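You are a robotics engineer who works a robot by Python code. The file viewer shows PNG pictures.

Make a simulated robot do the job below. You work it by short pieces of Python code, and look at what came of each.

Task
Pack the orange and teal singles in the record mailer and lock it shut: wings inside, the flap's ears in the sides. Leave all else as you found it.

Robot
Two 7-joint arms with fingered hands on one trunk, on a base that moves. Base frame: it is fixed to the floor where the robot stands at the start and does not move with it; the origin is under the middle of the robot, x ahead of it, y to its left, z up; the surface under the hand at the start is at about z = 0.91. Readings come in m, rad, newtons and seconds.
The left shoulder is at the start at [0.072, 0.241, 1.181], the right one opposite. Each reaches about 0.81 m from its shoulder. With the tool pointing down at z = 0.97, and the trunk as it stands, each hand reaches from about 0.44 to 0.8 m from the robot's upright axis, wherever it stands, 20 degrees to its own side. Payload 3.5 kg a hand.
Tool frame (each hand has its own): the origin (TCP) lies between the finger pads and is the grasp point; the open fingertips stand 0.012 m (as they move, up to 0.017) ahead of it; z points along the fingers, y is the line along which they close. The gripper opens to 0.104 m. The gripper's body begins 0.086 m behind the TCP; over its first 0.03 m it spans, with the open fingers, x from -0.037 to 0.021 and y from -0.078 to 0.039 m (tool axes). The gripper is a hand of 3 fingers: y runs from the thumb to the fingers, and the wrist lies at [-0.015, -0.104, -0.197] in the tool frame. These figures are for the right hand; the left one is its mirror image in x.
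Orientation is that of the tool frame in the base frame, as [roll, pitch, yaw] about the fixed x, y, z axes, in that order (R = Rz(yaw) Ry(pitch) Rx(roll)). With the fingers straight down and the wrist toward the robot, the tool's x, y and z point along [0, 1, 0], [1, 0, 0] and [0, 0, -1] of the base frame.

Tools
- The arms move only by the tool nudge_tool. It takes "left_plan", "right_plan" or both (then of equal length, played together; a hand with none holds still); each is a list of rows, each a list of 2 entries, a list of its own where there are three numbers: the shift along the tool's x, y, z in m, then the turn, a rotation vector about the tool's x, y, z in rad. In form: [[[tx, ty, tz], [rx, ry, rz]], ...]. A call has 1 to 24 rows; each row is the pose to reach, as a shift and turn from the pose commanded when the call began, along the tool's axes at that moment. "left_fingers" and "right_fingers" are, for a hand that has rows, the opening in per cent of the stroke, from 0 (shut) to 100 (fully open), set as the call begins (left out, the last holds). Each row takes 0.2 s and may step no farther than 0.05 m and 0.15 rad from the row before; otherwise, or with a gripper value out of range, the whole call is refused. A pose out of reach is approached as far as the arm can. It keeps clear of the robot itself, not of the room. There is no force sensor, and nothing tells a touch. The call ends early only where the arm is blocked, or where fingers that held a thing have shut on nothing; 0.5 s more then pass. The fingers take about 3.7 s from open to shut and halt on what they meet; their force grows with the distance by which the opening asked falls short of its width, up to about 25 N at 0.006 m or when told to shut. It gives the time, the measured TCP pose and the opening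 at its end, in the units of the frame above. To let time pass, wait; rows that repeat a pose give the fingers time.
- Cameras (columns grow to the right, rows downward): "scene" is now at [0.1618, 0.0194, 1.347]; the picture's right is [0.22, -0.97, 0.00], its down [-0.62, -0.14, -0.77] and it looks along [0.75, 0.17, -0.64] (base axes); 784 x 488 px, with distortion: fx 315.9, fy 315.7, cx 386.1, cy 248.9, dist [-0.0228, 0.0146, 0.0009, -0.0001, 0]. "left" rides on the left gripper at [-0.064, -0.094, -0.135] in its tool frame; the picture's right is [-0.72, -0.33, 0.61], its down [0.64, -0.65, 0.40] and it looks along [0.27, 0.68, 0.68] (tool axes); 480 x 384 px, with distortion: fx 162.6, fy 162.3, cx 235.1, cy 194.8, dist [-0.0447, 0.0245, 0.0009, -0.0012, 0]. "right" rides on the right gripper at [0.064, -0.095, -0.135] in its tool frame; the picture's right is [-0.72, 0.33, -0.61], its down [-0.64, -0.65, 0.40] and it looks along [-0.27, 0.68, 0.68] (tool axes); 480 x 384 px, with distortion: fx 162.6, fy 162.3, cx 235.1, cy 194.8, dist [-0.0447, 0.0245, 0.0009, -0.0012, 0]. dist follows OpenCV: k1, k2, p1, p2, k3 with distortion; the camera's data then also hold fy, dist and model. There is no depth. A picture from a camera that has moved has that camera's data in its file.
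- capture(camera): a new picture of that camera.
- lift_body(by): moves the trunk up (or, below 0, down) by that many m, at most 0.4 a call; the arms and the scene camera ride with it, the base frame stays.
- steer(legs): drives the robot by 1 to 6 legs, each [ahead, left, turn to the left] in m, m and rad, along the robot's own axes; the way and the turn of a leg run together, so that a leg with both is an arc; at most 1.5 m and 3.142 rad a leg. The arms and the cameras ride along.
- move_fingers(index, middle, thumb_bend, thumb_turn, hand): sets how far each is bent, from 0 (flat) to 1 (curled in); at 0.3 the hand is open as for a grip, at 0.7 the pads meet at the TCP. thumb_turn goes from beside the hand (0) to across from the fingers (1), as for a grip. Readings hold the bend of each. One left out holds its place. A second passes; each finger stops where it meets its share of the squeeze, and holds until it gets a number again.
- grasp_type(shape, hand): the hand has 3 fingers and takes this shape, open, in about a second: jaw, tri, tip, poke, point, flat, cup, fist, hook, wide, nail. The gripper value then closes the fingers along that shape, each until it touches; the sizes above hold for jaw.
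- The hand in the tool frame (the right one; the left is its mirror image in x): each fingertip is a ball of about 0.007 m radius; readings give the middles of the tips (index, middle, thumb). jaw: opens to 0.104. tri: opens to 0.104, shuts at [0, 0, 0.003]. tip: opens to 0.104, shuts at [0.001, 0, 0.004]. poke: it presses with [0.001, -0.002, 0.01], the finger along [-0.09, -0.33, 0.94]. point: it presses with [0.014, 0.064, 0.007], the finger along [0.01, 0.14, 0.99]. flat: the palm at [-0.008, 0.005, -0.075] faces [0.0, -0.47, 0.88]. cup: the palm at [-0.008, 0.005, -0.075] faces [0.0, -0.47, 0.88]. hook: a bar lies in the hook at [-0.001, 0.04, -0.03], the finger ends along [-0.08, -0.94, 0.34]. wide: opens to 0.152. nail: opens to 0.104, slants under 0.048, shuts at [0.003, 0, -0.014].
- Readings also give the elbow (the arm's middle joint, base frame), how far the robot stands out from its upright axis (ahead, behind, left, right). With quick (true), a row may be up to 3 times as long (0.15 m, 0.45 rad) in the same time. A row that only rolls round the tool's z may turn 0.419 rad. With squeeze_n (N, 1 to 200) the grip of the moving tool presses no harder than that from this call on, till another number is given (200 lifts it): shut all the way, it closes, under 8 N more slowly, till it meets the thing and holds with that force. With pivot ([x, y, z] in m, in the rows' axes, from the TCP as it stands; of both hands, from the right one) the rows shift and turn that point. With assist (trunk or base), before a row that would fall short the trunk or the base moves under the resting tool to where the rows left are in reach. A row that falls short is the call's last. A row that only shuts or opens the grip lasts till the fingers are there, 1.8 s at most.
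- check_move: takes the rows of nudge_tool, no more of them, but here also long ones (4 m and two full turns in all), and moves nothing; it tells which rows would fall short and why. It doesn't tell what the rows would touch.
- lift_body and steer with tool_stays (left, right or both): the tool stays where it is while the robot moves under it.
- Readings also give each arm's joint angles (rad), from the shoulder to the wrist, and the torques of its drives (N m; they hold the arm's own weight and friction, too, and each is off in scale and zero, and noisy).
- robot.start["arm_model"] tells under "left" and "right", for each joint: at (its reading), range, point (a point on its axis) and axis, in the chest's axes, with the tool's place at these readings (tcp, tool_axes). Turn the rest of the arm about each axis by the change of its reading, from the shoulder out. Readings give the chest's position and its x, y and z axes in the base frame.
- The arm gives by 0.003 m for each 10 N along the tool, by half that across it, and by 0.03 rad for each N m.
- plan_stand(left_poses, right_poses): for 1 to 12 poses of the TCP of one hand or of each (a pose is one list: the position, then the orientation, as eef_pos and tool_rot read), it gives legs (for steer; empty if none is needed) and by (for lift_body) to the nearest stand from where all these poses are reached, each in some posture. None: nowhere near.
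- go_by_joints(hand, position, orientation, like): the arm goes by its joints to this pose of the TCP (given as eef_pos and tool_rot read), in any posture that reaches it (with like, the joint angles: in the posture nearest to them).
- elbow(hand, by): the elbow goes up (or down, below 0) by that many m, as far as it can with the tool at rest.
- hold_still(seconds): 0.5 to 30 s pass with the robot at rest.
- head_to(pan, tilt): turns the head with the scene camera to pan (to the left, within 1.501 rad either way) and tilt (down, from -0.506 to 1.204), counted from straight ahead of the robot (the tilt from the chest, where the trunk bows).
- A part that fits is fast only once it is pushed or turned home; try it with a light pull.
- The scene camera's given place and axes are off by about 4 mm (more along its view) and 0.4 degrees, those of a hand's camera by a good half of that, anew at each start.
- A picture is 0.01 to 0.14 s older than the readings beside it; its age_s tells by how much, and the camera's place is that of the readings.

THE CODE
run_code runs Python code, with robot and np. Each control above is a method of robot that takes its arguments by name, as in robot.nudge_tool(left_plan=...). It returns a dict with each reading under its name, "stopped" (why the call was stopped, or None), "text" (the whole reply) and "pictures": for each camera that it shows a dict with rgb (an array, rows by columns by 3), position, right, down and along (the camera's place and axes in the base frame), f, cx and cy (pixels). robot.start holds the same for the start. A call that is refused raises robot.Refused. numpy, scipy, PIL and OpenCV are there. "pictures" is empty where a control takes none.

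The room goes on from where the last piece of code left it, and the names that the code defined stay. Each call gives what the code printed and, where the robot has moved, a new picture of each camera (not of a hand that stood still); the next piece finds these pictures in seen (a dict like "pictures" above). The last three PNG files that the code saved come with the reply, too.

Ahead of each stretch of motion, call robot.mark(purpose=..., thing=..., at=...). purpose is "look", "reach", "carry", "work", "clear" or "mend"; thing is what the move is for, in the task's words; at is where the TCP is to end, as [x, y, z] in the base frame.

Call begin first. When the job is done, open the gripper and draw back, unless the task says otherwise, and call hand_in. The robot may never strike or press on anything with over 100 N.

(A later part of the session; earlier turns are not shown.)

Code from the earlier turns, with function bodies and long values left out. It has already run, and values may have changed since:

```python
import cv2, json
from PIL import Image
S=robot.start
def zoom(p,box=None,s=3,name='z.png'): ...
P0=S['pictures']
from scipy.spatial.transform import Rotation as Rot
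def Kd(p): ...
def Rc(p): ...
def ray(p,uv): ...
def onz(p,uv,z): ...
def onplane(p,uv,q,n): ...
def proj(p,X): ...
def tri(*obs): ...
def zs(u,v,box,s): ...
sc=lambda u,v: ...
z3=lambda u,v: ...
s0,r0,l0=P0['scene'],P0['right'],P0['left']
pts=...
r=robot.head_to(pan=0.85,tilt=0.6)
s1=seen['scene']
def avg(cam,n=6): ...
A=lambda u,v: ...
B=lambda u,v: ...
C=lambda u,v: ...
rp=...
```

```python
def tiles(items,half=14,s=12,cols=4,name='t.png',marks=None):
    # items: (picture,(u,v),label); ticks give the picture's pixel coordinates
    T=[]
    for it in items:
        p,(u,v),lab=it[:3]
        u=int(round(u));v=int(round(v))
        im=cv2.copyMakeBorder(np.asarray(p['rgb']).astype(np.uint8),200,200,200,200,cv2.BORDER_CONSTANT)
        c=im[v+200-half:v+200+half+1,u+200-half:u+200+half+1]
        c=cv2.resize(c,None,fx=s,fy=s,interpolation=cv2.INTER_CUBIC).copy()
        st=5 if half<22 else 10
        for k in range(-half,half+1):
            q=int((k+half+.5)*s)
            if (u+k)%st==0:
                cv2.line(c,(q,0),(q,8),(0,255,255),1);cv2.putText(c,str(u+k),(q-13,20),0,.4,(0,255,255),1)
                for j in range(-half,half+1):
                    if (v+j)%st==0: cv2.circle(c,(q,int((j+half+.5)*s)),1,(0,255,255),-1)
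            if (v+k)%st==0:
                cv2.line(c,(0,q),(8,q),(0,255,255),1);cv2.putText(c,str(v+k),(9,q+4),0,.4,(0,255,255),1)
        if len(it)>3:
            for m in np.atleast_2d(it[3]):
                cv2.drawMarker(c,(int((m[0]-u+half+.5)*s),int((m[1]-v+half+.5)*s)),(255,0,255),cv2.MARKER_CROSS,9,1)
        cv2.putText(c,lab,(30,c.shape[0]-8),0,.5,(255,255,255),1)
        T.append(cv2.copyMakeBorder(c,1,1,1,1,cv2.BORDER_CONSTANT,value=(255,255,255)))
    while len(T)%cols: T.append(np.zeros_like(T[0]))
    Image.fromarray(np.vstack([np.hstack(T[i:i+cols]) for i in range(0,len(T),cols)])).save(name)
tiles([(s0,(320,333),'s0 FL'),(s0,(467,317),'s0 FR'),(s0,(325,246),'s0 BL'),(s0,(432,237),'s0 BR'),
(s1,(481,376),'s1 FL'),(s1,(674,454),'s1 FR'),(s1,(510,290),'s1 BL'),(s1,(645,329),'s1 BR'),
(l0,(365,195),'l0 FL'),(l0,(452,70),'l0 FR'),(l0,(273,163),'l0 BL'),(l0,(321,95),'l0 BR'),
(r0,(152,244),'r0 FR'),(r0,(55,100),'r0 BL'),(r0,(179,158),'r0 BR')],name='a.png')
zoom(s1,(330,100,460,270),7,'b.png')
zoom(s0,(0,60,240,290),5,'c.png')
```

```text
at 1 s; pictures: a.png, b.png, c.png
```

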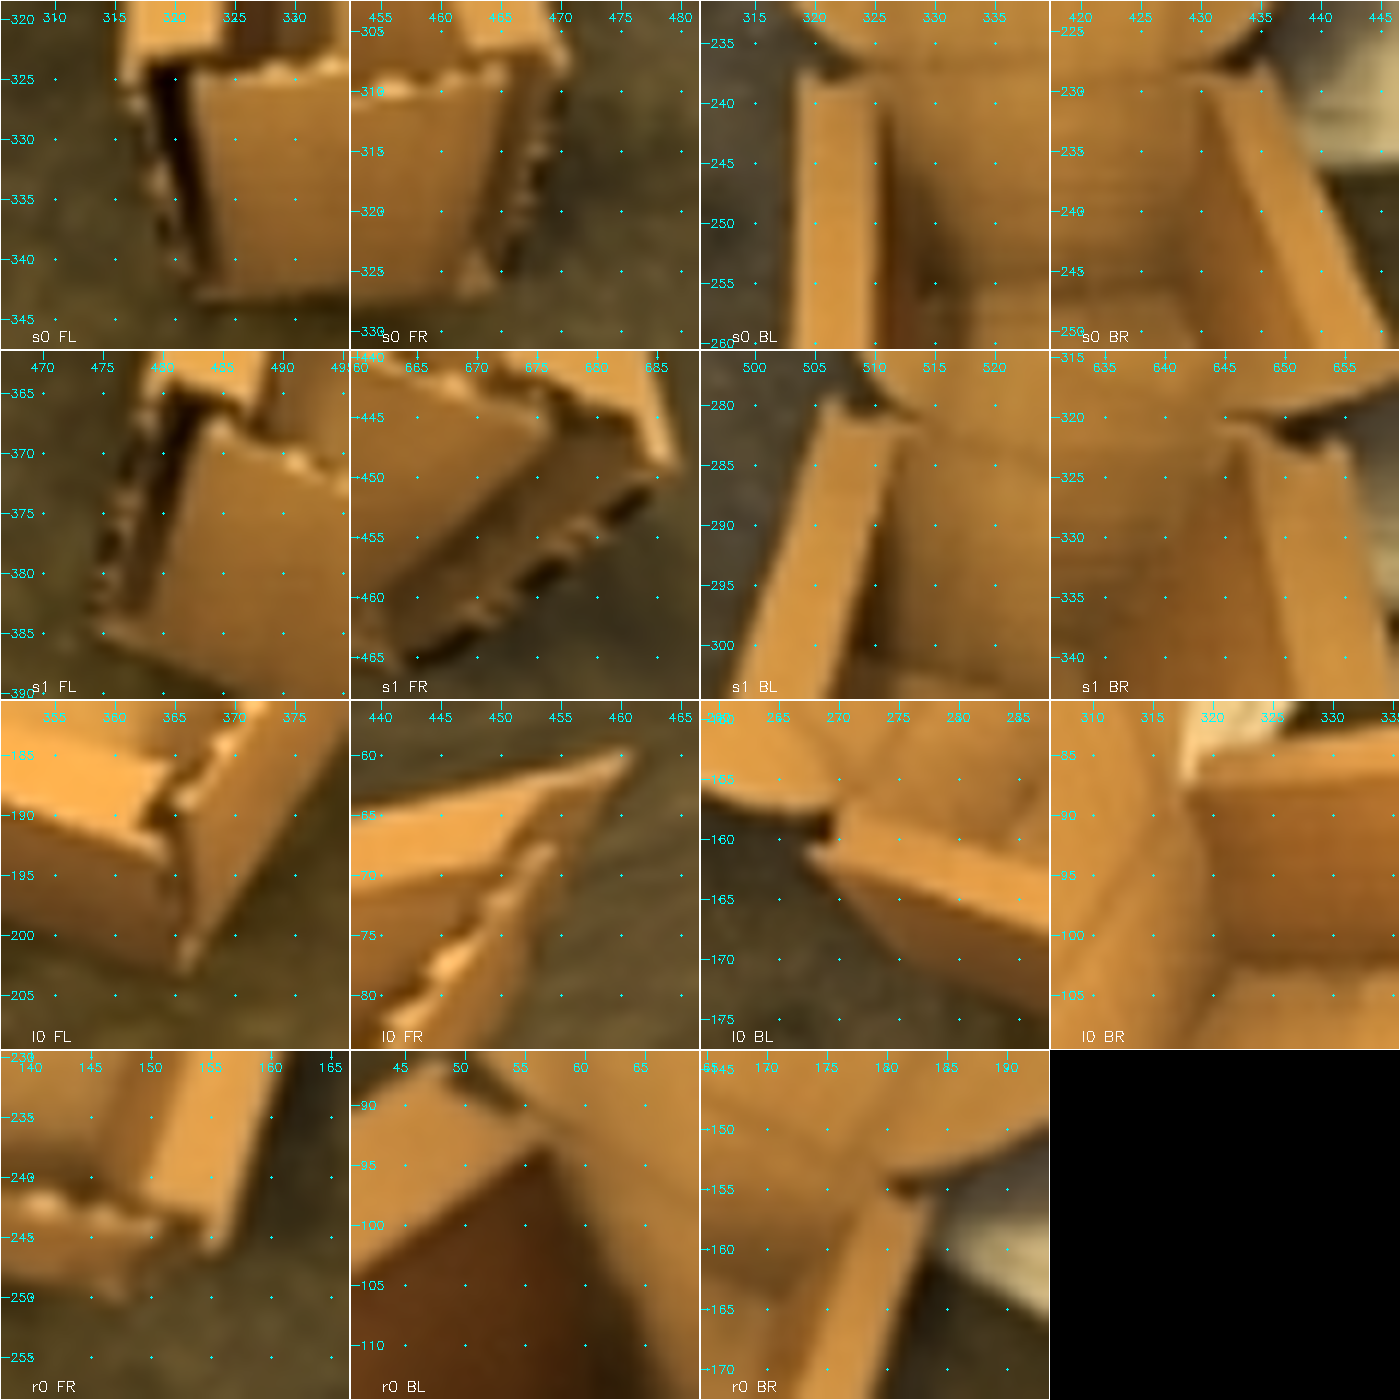

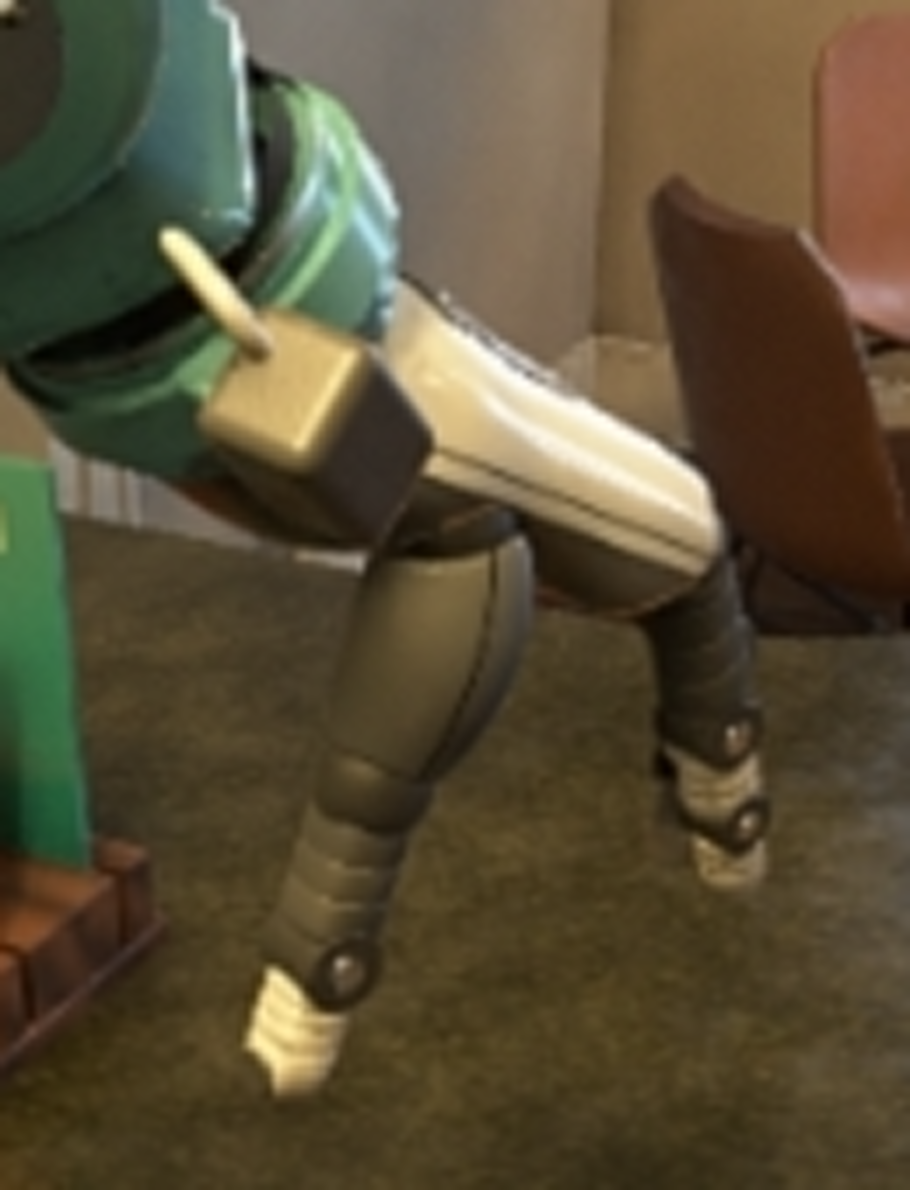

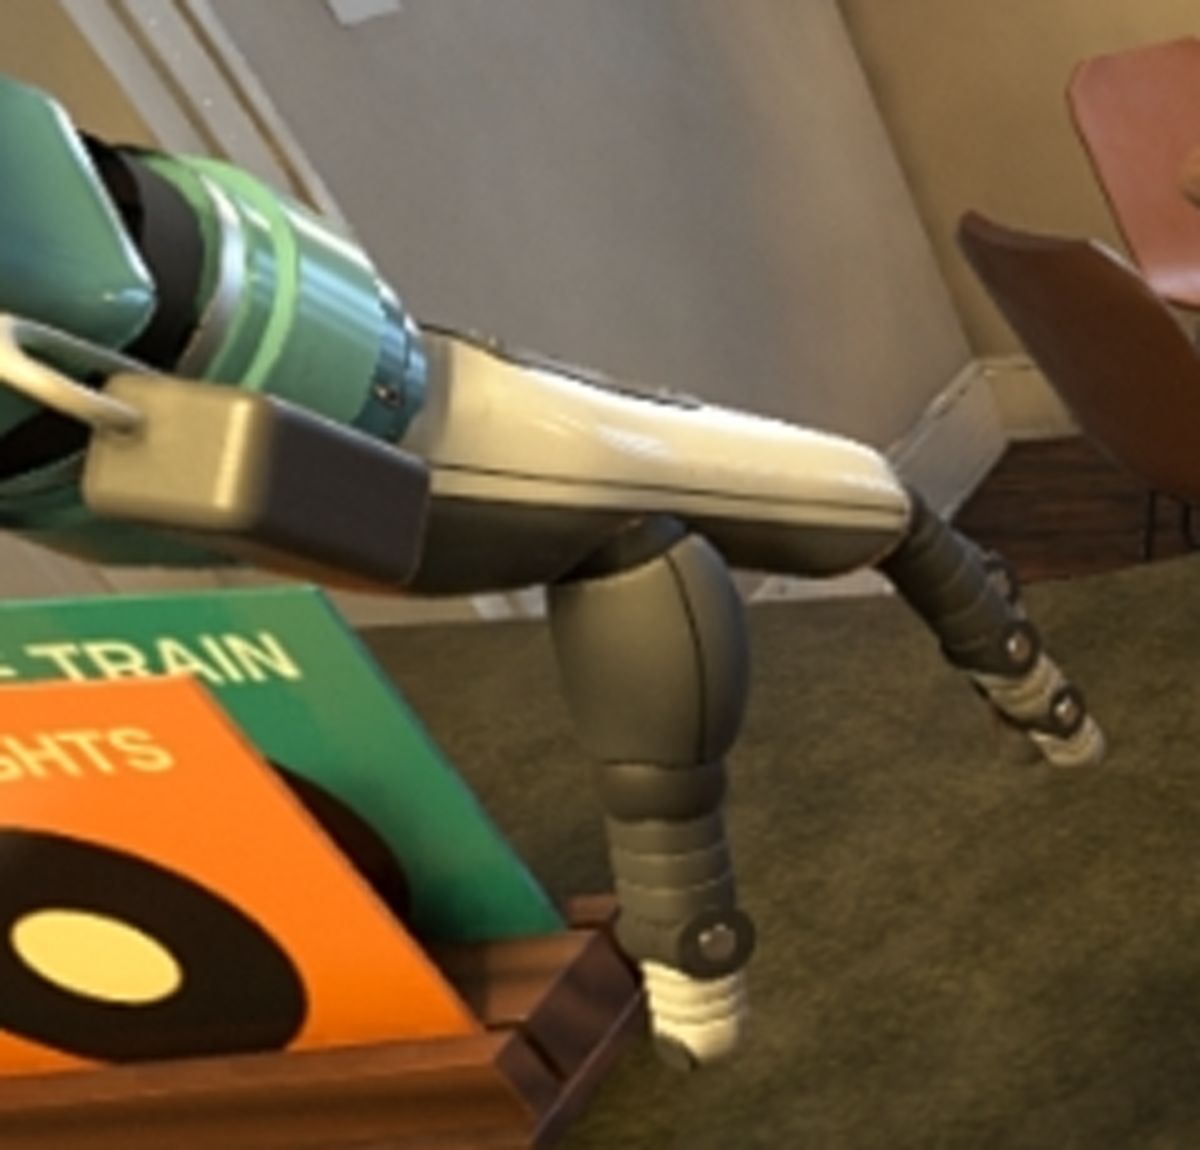

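```python
def Rt(st,h): return Rot.from_euler('xyz',st[h+'_tool_rot']).as_matrix()
def tips(st,h): return np.array(st[h+'_eef_pos'])+np.array(st[h+'_fingertips'])@Rt(st,h).T
tiles([(s0,(307,131),'s0 lidTL'),(s0,(443,126),'s0 lidTR'),(s0,(283,134),'s0 tipsL'),(s0,(466,125),'s0 tipsR'),
(s1,(542,178),'s1 lidTL'),(s1,(727,207),'s1 lidTR'),(s1,(516,173),'s1 tipsL'),(s1,(756,219),'s1 wingR'),
(l0,(208,88),'l0 lidTL'),(l0,(198,106),'l0 tipsL'),(r0,(234,76),'r0 lidTR'),(r0,(253,93),'r0 tipsR'),
(s0,(299,99),'s0 flapTL'),(s0,(449,93),'s0 flapTR'),(l0,(184,61),'l0 flapTL'),(r0,(261,45),'r0 flapTR')],name='a.png')
it=[]
for p,n,h in [(s0,'s0','left'),(s0,'s0','right'),(s1,'s1','left'),(l0,'l0','left'),(r0,'r0','right')]:
    q=proj(p,tips(S,h))
    it+= [(p,q[0],n+h+' idx',q),(p,q[2],n+h+' th',q)]
it+=[(s1,(547,144),'s1 flapTL'),(s1,(761,169),'s1 flapTR')]
tiles(it,half=19,s=9,name='b.png')
tiles([(s0,(412,57),'s0 plant'),(s1,(674,110),'s1 plant'),(l0,(170,84),'l0 plant'),(r0,(263,35),'r0 plant'),
(s0,(478,213),'s0 card'),(s1,(733,329),'s1 card'),(l0,(328,55),'l0 card'),(r0,(223,162),'r0 card')],half=40,s=4,name='c.png')
```

```text
at 1 s; pictures: a.png, b.png, c.png
```

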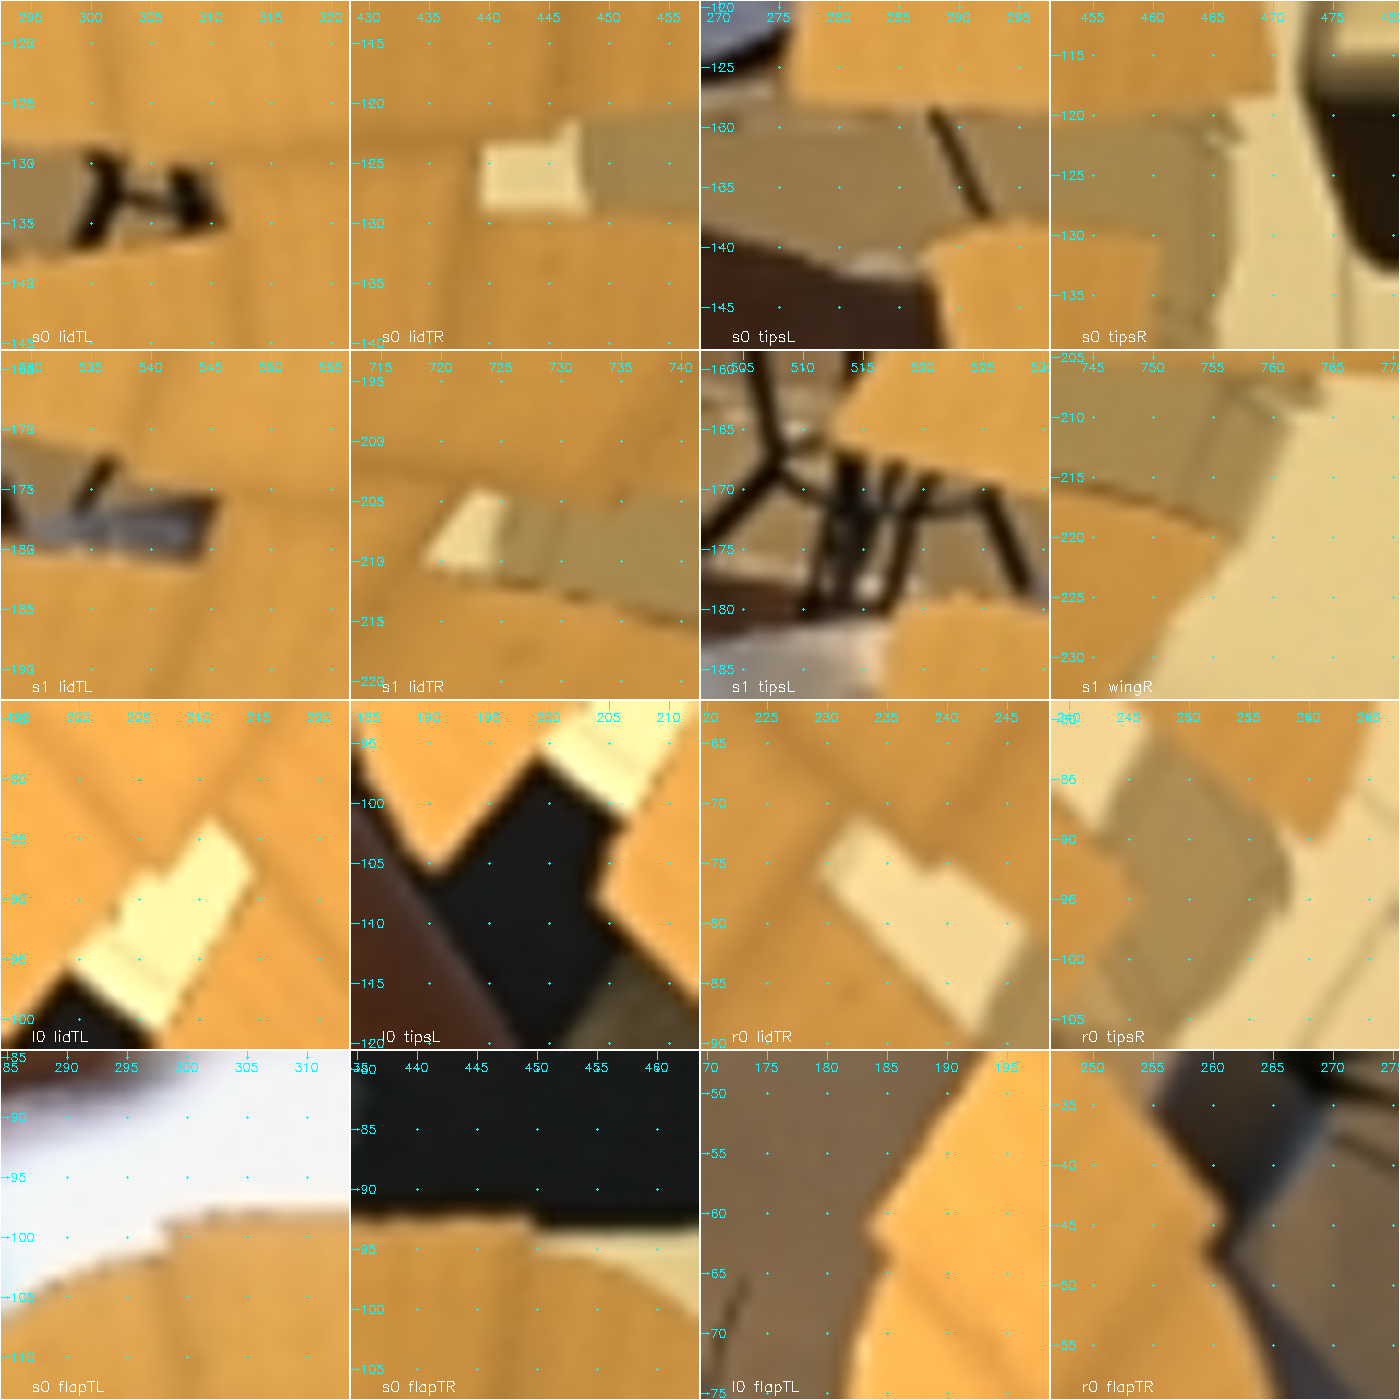

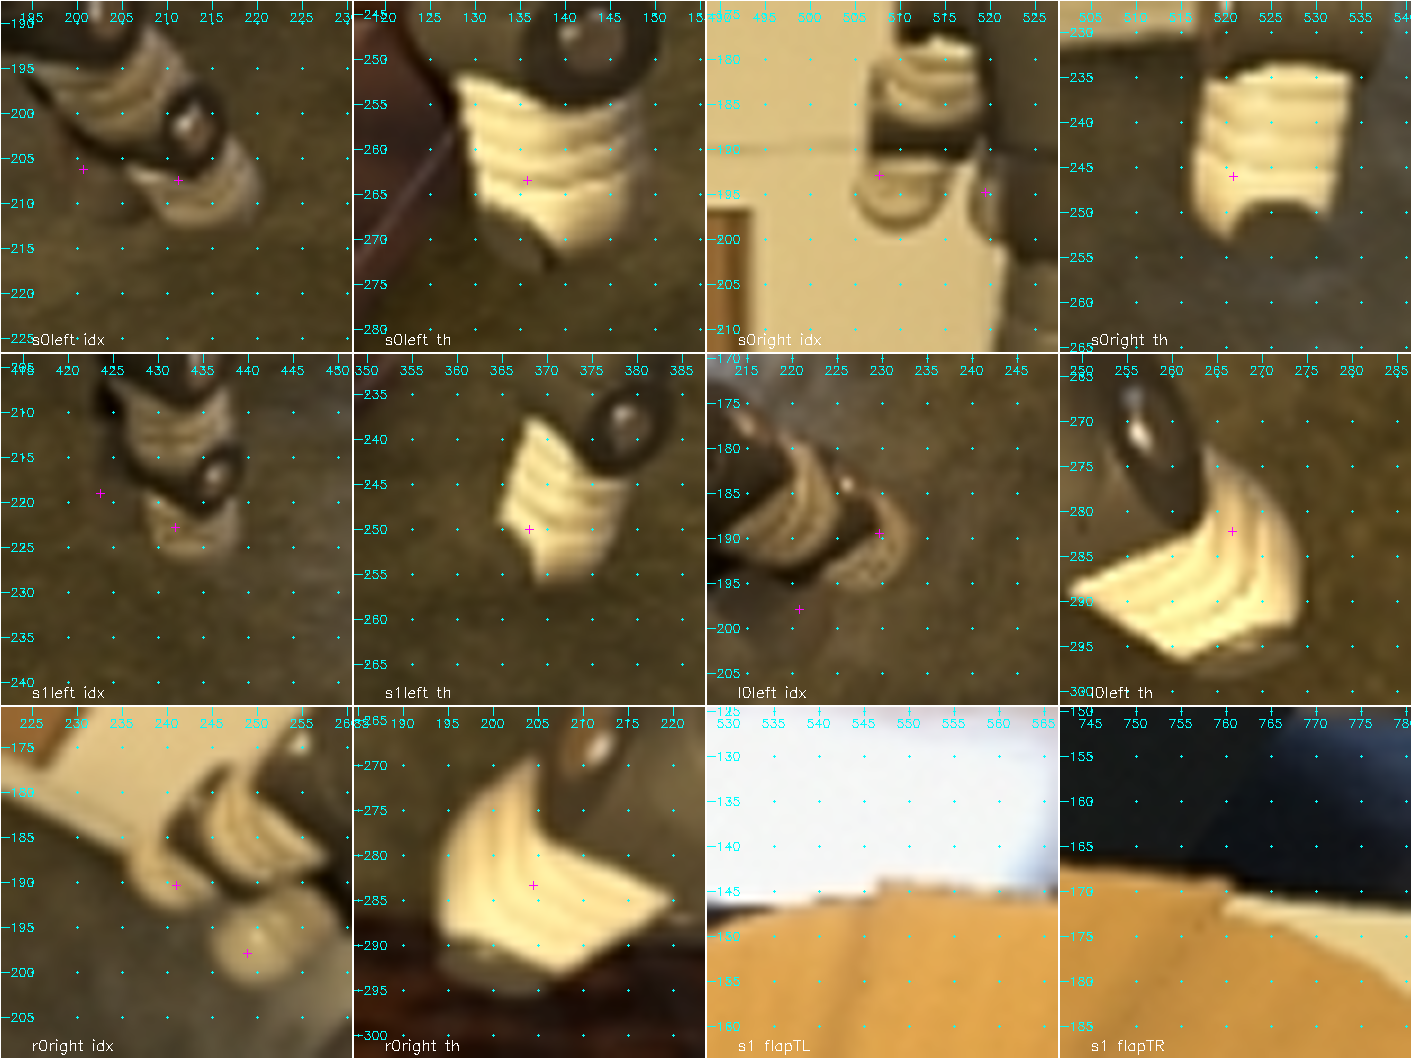

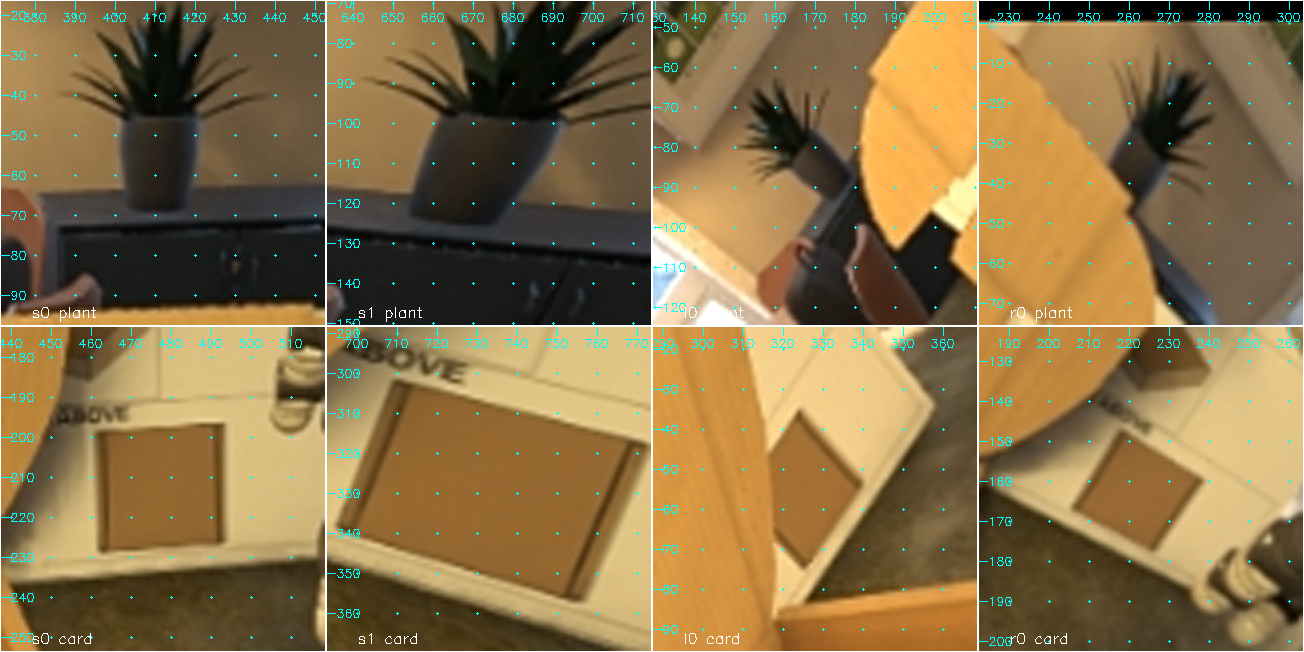

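```python
from scipy.optimize import least_squares
CAL={'scene':np.zeros(6),'left':np.zeros(6),'right':np.zeros(6)}
def fix(p,cam,e=None):
    e=CAL[cam] if e is None else e
    R=Rc(p);U,_,Vt=np.linalg.svd(R);R=U@Vt
    q=dict(p);q['position']=np.array(p['position'])+R@e[:3]
    R2=R@Rot.from_rotvec(e[3:]).as_matrix();q['right'],q['down'],q['along']=R2.T;return q
PIC={'s0':(s0,'scene'),'s1':(s1,'scene'),'l0':(l0,'left'),'r0':(r0,'right')}
boxobs={
'OFLt':{'s0':(315.3,325.0),'s1':(478.0,366.0),'l0':(363.5,194.0)},
'OFRt':{'s0':(471.0,308.0),'s1':(687.0,449.5),'l0':(461.3,59.7),'r0':(156.2,246.7)},
'OBLt':{'s0':(318.5,237.0),'s1':(506.0,279.3),'l0':(267.0,161.3),'r0':(47.7,86.3)},
'OBRt':{'s0':(435.8,227.5),'s1':(655.0,322.0),'r0':(184.0,155.3)},
'OFLb':{'s0':(320,344),'s1':(473,385.5),'l0':(365.7,204)},
'OFRb':{'s0':(466,326.7),'s1':(664.5,466.7)},
'IFLt':{'s0':(324.0,322.8),'s1':(487.6,366.0),'l0':(365,185.7)},
'IFRt':{'s0':(462.3,307.3),'s1':(673,442),'r0':(149.3,241.7)},
'IBLt':{'s0':(324.8,238),'s1':(511.8,281.5),'r0':(57,93.3),'l0':(271.5,157.3)},
'IBRt':{'s0':(430,229),'s1':(647,322),'r0':(179.3,155.5),'l0':(318,88)}}
free={
'lidTL':{'s0':(310.3,129.8),'s1':(545.7,175.7),'l0':(211,83)},
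'wingrootL':{'s0':(311.3,135.7),'s1':(544.2,181.2),'l0':(214.7,87.7)},
'lidTR':{'s0':(439.3,123.4),'s1':(723,204),'r0':(232.6,70.7)},
'wingrootR':{'s0':(439.1,129.1),'s1':(718.3,210.5),'r0':(228.8,76)},
'earrootL':{'s0':(301,128.6),'s1':(534.8,172),'l0':(205.6,87.2)},
'earrootR':{'s0':(446,121.6),'r0':(240,74.6)},
'eartipL':{'s0':(275.5,128),'s1':(512.2,166.3),'l0':(190.5,106)},
'eartipR':{'s0':(470.4,118.2),'r0':(260.5,90.7)},
'wingtipL':{'s0':(286.8,140.2),'s1':(518,179.5),'l0':(203.8,108.4)},
'wingtipR':{'s0':(461,130.4),'s1':(756.8,220.4),'r0':(246,95)},
'flapTL':{'s0':(297.7,98.4),'s1':(546.7,143.6),'l0':(183.2,61)},
'flapTR':{'s0':(449.6,92.2),'s1':(761.5,168.8),'r0':(261.4,44.4)},
'cardTL':{'s0':(461.3,198.7),'s1':(709.8,301.5),'r0':(218.2,147.3)},
'cardTR':{'s0':(493.3,196.5),'s1':(772.3,317.3),'r0':(238.8,159.7),'l0':(324,34.6)},
'cardBL':{'s0':(462.2,228.9),'s1':(695.3,339.6),'r0':(205.9,166.8),'l0':(326,75)},
'cardBR':{'s0':(493.3,226.4),'s1':(757,357.3),'r0':(226.4,177.5),'l0':(340,53.5)},
'pot':{'s0':(411.4,44.6),'s1':(679.3,97.8),'l0':(167,80),'r0':(266,28)},
'oTR':{'s1':A(652,281),'s0':B(273,247),'l0':C(537,366)},
'tTR':{'s1':A(778,212),'s0':B(445,120)},
'oRs':{'s1':A(714,766),'s0':B(678,745),'l0':C(1005,349)},
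'tRs':{'s1':A(824,673),'s0':B(795,601),'l0':C(950,221)},
'olab':{'s1':A(445,555),'s0':B(135,637),'l0':C(721,593)},
'oLs':{'s1':A(247,623),'l0':C(713,785)},
'rackFR':{'s1':A(703,910),'s0':B(748,900),'l0':C(1120,382)},
}
known=[('s0',tips(S,'left')[0],(214.3,208.0),1.2),('s0',tips(S,'left')[2],(138.8,264.5),1.5),('s0',tips(S,'right')[0],(509.7,194.2),1),('s0',tips(S,'right')[2],(524,247),1.5),
('s1',tips(S,'left')[0],(433.6,221),1.2),('s1',tips(S,'left')[2],(371,250),1.5),('r0',tips(S,'right')[1],(249.2,196.9),1),('r0',tips(S,'right')[0],(240.3,188.5),1.2),('l0',tips(S,'left')[0],(228.7,190.8),1.2)]
def Rz(a): return Rot.from_euler('z',a).as_matrix()
def boxpts(b):
    x,y,yaw,z0,W,L,H,wi,e=b
    d={'OFLt':(0,W,H),'OFRt':(0,-W,H),'OBLt':(L,W,H),'OBRt':(L,-W,H),'OFLb':(0,W,0),'OFRb':(0,-W,0),'IFLt':(e,wi,H),'IFRt':(e,-wi,H),'IBLt':(L-e,wi,H),'IBRt':(L-e,-wi,H)}
    return {k:Rz(yaw)@np.array(v)+[x,y,z0] for k,v in d.items()}
fk=list(free)
x0=np.r_[np.zeros(18),[.465,.077,.37,.91,.12,.22,.048,.106,.005],np.concatenate([tri(*[(PIC[n][0],uv) for n,uv in free[k].items()])[0] for k in fk]),np.zeros(3)]
def res(x):
    E={'scene':x[:6],'left':x[6:12],'right':x[12:18]}
    Q={n:fix(p,c,E[c]+(np.r_[0,0,0,x[-3:]] if n=='s1' else 0)) for n,(p,c) in PIC.items()}
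    r=[x[:6]/[.003,.003,.005,.005,.005,.005],x[6:12]/[.0015,.0015,.003,.003,.003,.003],x[12:18]/[.0015,.0015,.003,.003,.003,.003],[(x[21]-.91)/.003],x[-3:]/.001]
    bp=boxpts(x[18:27])
    for k,o in boxobs.items():
        for n,uv in o.items(): r.append((proj(Q[n],bp[k])[0]-uv)/.6)
    for i,k in enumerate(fk):
        for n,uv in free[k].items(): r.append((proj(Q[n],x[27+3*i:30+3*i])[0]-uv)/.6)
    for n,X,uv,sg in known: r.append((proj(Q[n],X)[0]-uv)/sg)
    return np.concatenate(r)
sol=least_squares(res,x0,loss='soft_l1',x_scale=.01);x=sol.x
print(np.sqrt(np.mean(res(x)**2)));print(x[:6],x[6:12],x[12:18],x[-3:]);print('box',x[18:27])
CAL={'scene':x[:6].copy(),'left':x[6:12].copy(),'right':x[12:18].copy()}
BX=x[18:27].copy()
def w2b(X,b=None):
    b=BX if b is None else b
    return (np.array(X)-[b[0],b[1],b[3]])@Rz(b[2])
def b2w(X,b=None):
    b=BX if b is None else b
    return np.array(X)@Rz(b[2]).T+[b[0],b[1],b[3]]
FP={k:x[27+3*i:30+3*i].copy() for i,k in enumerate(fk)}
for k in fk: print(k,FP[k],w2b(FP[k]))
```

```text
0.561982349282128
[-0.0031 -0.0021 -0.0013 -0.002  -0.0009  0.0017] [ 0.001  -0.0006  0.0037  0.0023 -0.0004 -0.0027] [ 0.0002  0.001   0.004  -0.0059 -0.0012 -0.003 ] [-0.0006  0.0001 -0.0001]
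box [0.4634 0.0784 0.3643 0.9093 0.1211 0.2186 0.049  0.1091 0.0041]
lidTL [0.6272 0.2541 1.1749] [0.2156 0.1058 0.2656]
wingrootL [0.6279 0.2542 1.1655] [0.2164 0.1056 0.2561]
lidTR [0.7022 0.0565 1.1754] [ 0.2153 -0.1055  0.266 ]
wingrootR [0.7018 0.0566 1.1662] [ 0.215  -0.1053  0.2568]
earrootL [0.6165 0.2655 1.1797] [0.2097 0.1203 0.2704]
earrootR [0.7127 0.0466 1.1762] [ 0.2216 -0.1186  0.2669]
eartipL [0.6082 0.3027 1.181 ] [0.2152 0.1579 0.2717]
eartipR [0.711  0.0078 1.1846] [ 0.2062 -0.1542  0.2753]
wingtipL [0.6133 0.2904 1.1611] [0.2156 0.1446 0.2517]
wingtipR [0.716  0.0206 1.1615] [ 0.2154 -0.144   0.2522]
flapTL [0.623  0.2646 1.2227] [0.2155 0.1171 0.3133]
flapTR [0.7102 0.046  1.2225] [ 0.219  -0.1182  0.3132]
cardTL [ 0.7993 -0.0031  0.9829] [ 0.2848 -0.1958  0.0736]
cardTR [ 0.8245 -0.0724  0.9838] [ 0.2837 -0.2696  0.0745]
cardBL [ 0.7661 -0.0152  0.9243] [ 0.2495 -0.1953  0.0149]
cardBR [ 0.7961 -0.0862  0.9225] [ 0.2522 -0.2723  0.0132]
pot [3.3871 0.5361 0.9684] [ 2.8949 -0.6139  0.0591]
oTR [0.4661 0.6617 1.0975] [0.2104 0.544  0.1882]
tTR [0.5266 0.6903 1.0957] [0.2771 0.5492 0.1863]
oRs [0.4592 0.6481 0.9508] [0.199  0.5338 0.0415]
tRs [0.5199 0.6776 0.9471] [0.2663 0.5398 0.0377]
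olab [0.4243 0.7342 1.0015] [0.197  0.6267 0.0921]
oLs [0.3931 0.8307 0.9479] [0.2023 0.728  0.0385]
rackFR [0.4414 0.6333 0.9127] [0.1771 0.5263 0.0033]
at 1 s; pictures: none, as the robot has not moved
```

```python
from scipy.spatial.transform import RotationSpline
from scipy.interpolate import PchipInterpolator
ST=dict(r)
CMD={h:(np.array(S[h+'_eef_pos']),Rt(S,h)) for h in('left','right')}
def rv(ax,deg): ax=np.array(ax,float);return Rot.from_rotvec(ax/np.linalg.norm(ax)*np.radians(deg)).as_matrix()
def frame(y,z):
    z=np.array(z,float);z/=np.linalg.norm(z);y=np.array(y,float);y-=z*(y@z);y/=np.linalg.norm(y);return np.stack([np.cross(y,z),y,z],1)
def Wp(p,R,b=None):
    b=BX if b is None else b
    return (b2w(p,b),Rz(b[2])@R)
def rows(h,poses):
    p0,R0=CMD[h]
    return [[[float(a) for a in R0.T@(p-p0)],[float(a) for a in Rot.from_matrix(R0.T@R).as_rotvec()]] for p,R in poses]
def ang(Ra,Rb): return Rot.from_matrix(Ra.T@Rb).magnitude()
def path(way,dp=.04,da=.125,n=None,ease=.35):
    d=[max(np.linalg.norm(b[0]-a[0])/dp,ang(a[1],b[1])/da,1e-3) for a,b in zip(way,way[1:])]
    t=np.r_[0,np.cumsum(d)]
    Pp=PchipInterpolator(t,[w2b(w[0]) for w in way])
    q=[Rot.from_matrix(w[1]).as_quat() for w in way]
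    for i in range(1,len(q)):
        if q[i]@q[i-1]<0:q[i]=-q[i]
    Qq=PchipInterpolator(t,q)
    tt=np.linspace(0,t[-1],400);pp=Pp(tt);rr=Rot.from_quat(Qq(tt))
    ds=np.maximum(np.linalg.norm(np.diff(pp,axis=0),axis=1)/dp,(rr[:-1].inv()*rr[1:]).magnitude()/da)+1e-9
    s=np.r_[0,np.cumsum(ds)]
    if n is None:n=max(1,int(np.ceil(s[-1]+1)))
    w=np.ones(n)
    if n>=4: w[0]=.7;w[-1]=.45;w[-2]=.85
    k=np.cumsum(w)/w.sum()*s[-1]
    tk=np.interp(k,s,tt)
    return [(b2w(Pp(a)),Rot.from_quat(Qq(a)).as_matrix()) for a in tk]
LOG=[]
def upd(r):
    global ST
    ST=r;LOG.append(r)
    if r.get('stopped'): print('STOPPED:',r['stopped'])
    return r
def meas(h): return (np.array(ST[h+'_eef_pos']),Rt(ST,h))
def sync(*hs):
    for h in hs or ('left','right'): CMD[h]=meas(h)
def rep(*hs):
    for h in hs or ('left','right'):
        p,R=meas(h)
        print(h,'t',ST['clock'],'box',w2b(p),'err',(p-CMD[h][0])@Rz(BX[2]),'aerr %.3f'%ang(R,CMD[h][1]),'w',ST[h+'_width'],'bend',ST[h+'_bend'],'\n   q',ST[h+'_joint angles'],'tips',ST[h+'_fingertips'])
def play(left=None,right=None,**kw):
    n=len(left or right)
    m=int(np.ceil(n/24));sz=int(np.ceil(n/m))
    for i in range(0,n,sz):
        a=dict(kw)
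        for h,pl in(('left',left),('right',right)):
            if pl: a[h+'_plan']=rows(h,pl[i:i+sz])
        r=upd(robot.nudge_tool(**a))
        bad=False
        for h,pl in(('left',left),('right',right)):
            if pl:
                CMD[h]=pl[i:i+sz][-1]
                if r.get('stopped') or np.linalg.norm(meas(h)[0]-CMD[h][0])>.012:
                    rep(h);sync(h);bad=True
        if bad: print(r['text']);raise RuntimeError('fell short')
    rep(*[h for h,pl in(('left',left),('right',right)) if pl]);return r
def chk(left=None,right=None):
    a={h+'_plan':rows(h,pl) for h,pl in(('left',left),('right',right)) if pl}
    t=robot.check_move(**a)['text'];return t.split('clock')[0] or t
def mark(pu,th,p): robot.mark(purpose=pu,thing=th,at=[float(a) for a in p])
AM=S['arm_model']
def fk_(h,q):
    m=AM[h];R=np.eye(3);t=np.zeros(3);P=[]
    for i in range(7):
        p=np.array(m['point'][i]);P.append(R@p+t)
        a=np.array(m['axis'][i]);Ri=Rot.from_rotvec(a/np.linalg.norm(a)*(q[i]-m['at'][i])).as_matrix()
        t=t+R@(p-Ri@p);R=R@Ri
    return R@np.array(m['tcp'])+t,R@np.array(m['tool_axes']).T,P
def recR(a): return frame([1,0,0],[0,np.sin(np.radians(a)),-np.cos(np.radians(a))])
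def placeR(th,a):
    th=np.radians(th);d=np.array([0,-np.cos(th),-np.sin(th)]);y=np.array([0,-np.sin(th),np.cos(th)])
    return frame(y,d)@rv([0,1,0],a)
for a in (10,20,30):
  for u in (.208,.275):
    g=np.array([u,.62,.168])
    pl=[Wp(g+[0,0,.06],recR(a)),Wp(g,recR(a)),Wp(g+[0,0,.06],recR(a)),Wp([.13,.33,.22],rv([0,0,1],45)@placeR(65,a)),Wp([.10,.09,.17],placeR(35,a)),Wp([.1,.04,.085],placeR(30,a)),Wp([.1,.07,.06],placeR(58,a))]
    print(a,u,chk(left=pl))
```

```text
10 0.208 every row is in reach
left fingertips at the last pose, as now bent (base frame): [[0.544, 0.13, 0.996], [0.56, 0.136, 0.998], [0.514, 0.225, 0.936]]
10 0.275 left hand would fall short: row 1, 3 (row 1: the arm is stretched; short by 0.01 m and 0.017 rad; another posture of the arm reaches the last pose; with assist the robot looks for a place from which the rows are in reach)
left fingertips at the last pose, as now bent (base frame): [[0.544, 0.13, 0.996], [0.56, 0.136, 0.998], [0.514, 0.225, 0.936]]
20 0.208 every row is in reach
left fingertips at the last pose, as now bent (base frame): [[0.545, 0.129, 0.995], [0.56, 0.137, 1.0], [0.514, 0.226, 0.936]]
20 0.275 every row is in reach
left fingertips at the last pose, as now bent (base frame): [[0.545, 0.129, 0.995], [0.56, 0.137, 1.0], [0.514, 0.226, 0.936]]
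30 0.208 every row is in reach
left fingertips at the last pose, as now bent (base frame): [[0.546, 0.129, 0.995], [0.559, 0.138, 1.002], [0.515, 0.226, 0.936]]
30 0.275 every row is in reach
left fingertips at the last pose, as now bent (base frame): [[0.546, 0.129, 0.995], [0.559, 0.138, 1.002], [0.515, 0.226, 0.936]]
at 1 s; pictures: scene
```

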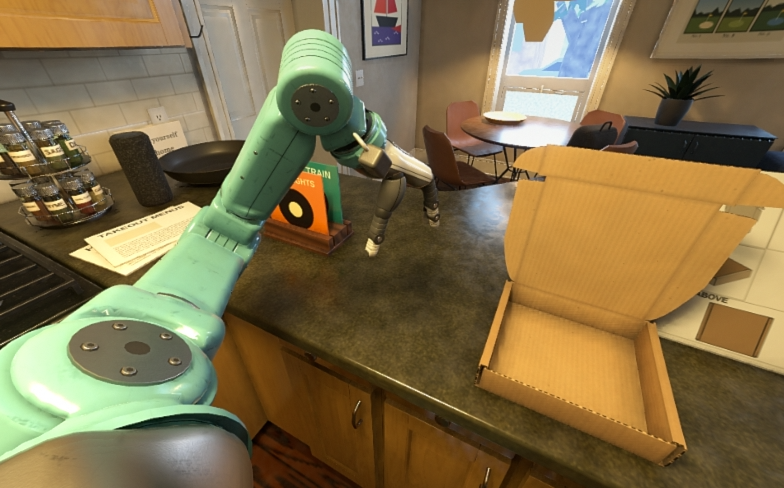

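```python
pre=Wp([.206,.615,.222],recR(20))
mark("reach","orange single",b2w([.208,.625,.168]))
mid=Wp([.12,.46,.238],Rz(-.15)@recR(12))
pl=path([CMD['left'],mid,pre]);print(len(pl))
r=play(left=pl,left_fingers=42)
```

```text
11
left t 4.1 box [0.2048 0.6149 0.2197] err [-0.0012 -0.0001 -0.0023] aerr 0.004 w 0.0436 bend [0.54, 0.53, 0.53, 1.0] 
   q [1.141, 1.323, -0.22, 1.21, 0.812, -1.552, -0.223] tips [[-0.0051, 0.029, 0.0034], [0.0101, 0.0291, 0.0042], [0.0001, -0.0293, 0.003]]
at 4 s; pictures: scene, left
```

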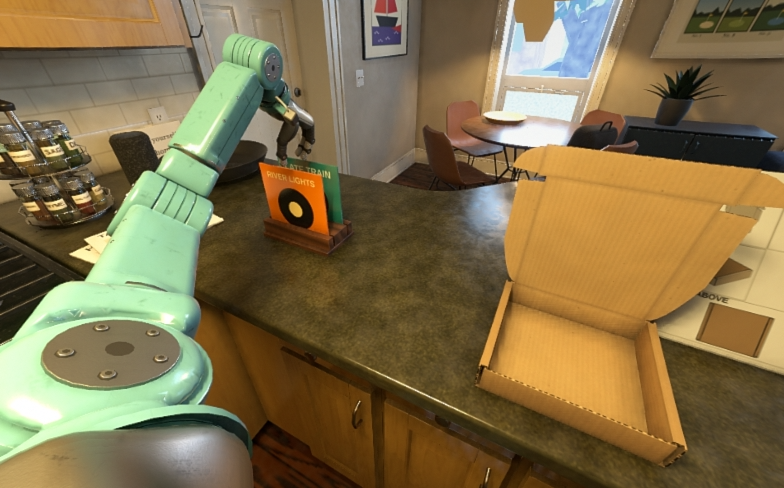

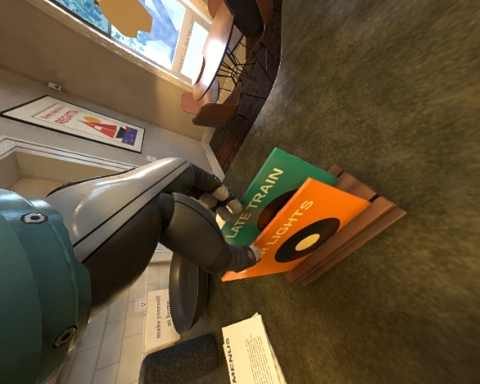

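```python
s2=fix(seen['scene'],'scene');l2=fix(seen['left'],'left')
tiles([(l2,(309,178),'oTR'),(l2,(222,280),'oTL'),(l2,(276,148),'tTR'),(l2,(371,203),'oRs'),(l2,(338,179),'tRs'),(l2,(290,270),'oLs'),(s2,(259,163),'oTL'),(s2,(287,158),'tTL')],name='a.png')
print(ST['chest position'],ST['chest axes'])
```

```text
[0.0525, 0.0004, 1.1839] [[0.9893, 0.0, -0.1459], [0.0, 1.0, 0.0], [0.1459, -0.0001, 0.9893]]
at 4 s; pictures: a.png
```

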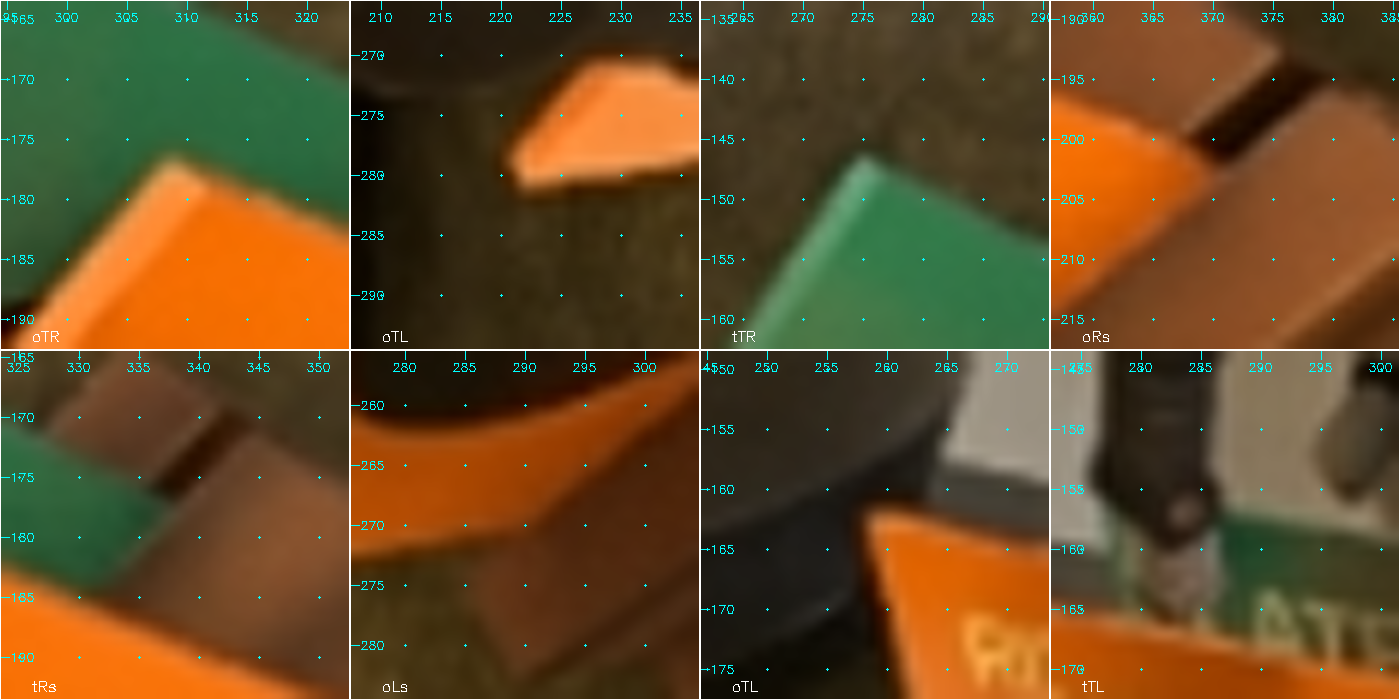

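```python
f0=fix(s0,'scene');fl0=fix(l0,'left');fr0=fix(r0,'right')
def T(n,*o):
    X,e=tri(*o);print(n,w2b(X),e);return w2b(X)
oTR=T('oTR',(l2,(310,177.8)),(s2,A(652,281)),(f0,B(273,247)),(fl0,C(537,366)))
oTL=T('oTL',(l2,(221,280)),(s2,(258.2,161.7)))
tTR=T('tTR',(l2,(275.8,146.7)),(s2,A(778,212)),(f0,B(445,120)))
oRs=T('oRs',(l2,(370.5,202.7)),(s2,A(714,766)),(f0,B(678,745)),(fl0,C(1005,349)))
tRs=T('tRs',(l2,(338,177.7)),(s2,A(824,673)),(f0,B(795,601)),(fl0,C(950,221)))
oLs=T('oLs',(l2,(290.7,270)),(s2,A(247,623)),(fl0,C(713,785)))
print(np.linalg.norm(oTR-oTL))
```

```text
oTR [0.2003 0.535  0.1934] [0.0011, 0.0016, 0.0012, 0.0011]
oTL [0.198  0.7194 0.1952] [0.0006, 0.0006]
tTR [0.2592 0.5349 0.1945] [0.0001, 0.001, 0.001]
oRs [0.1994 0.5348 0.0408] [0.002, 0.0008, 0.0003, 0.0012]
tRs [0.2598 0.5349 0.0424] [0.0019, 0.0004, 0.0004, 0.0015]
oLs [0.194  0.7146 0.0468] [0.0019, 0.0026, 0.0007]
0.1843771880539633
at 4 s; pictures: none, as the robot has not moved
```

```python
g=Wp([.2003,.627,.174],recR(20))
mark("reach","orange single",g[0])
play(left=path([CMD['left'],g],n=4),left_fingers=20)
r=play(left=[g],left_fingers=0)
zoom(r['pictures']['left'],(150,130,400,330),4,'a.png') if r['pictures'] else None
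```

```text
left t 5.4 box [0.1996 0.6273 0.1748] err [-0.0007  0.0003  0.0008] aerr 0.005 w 0.0224 bend [0.66, 0.63, 0.62, 1.0] 
   q [0.66, 1.489, -0.073, 1.272, 1.04, -1.316, -0.098] tips [[-0.0064, 0.0135, 0.0028], [0.0116, 0.0175, 0.0029], [0.0, -0.0142, 0.0012]]
left t 6.8 box [0.1998 0.6274 0.1745] err [-0.0005  0.0004  0.0005] aerr 0.005 w 0.0 bend [0.7, 0.7, 0.7, 1.0] 
   q [0.66, 1.487, -0.073, 1.272, 1.04, -1.316, -0.098] tips [[-0.0066, 0.0047, 0.004], [0.0123, 0.0062, 0.0039], [0.0001, -0.0067, 0.002]]
at 7 s; pictures: scene, left
```

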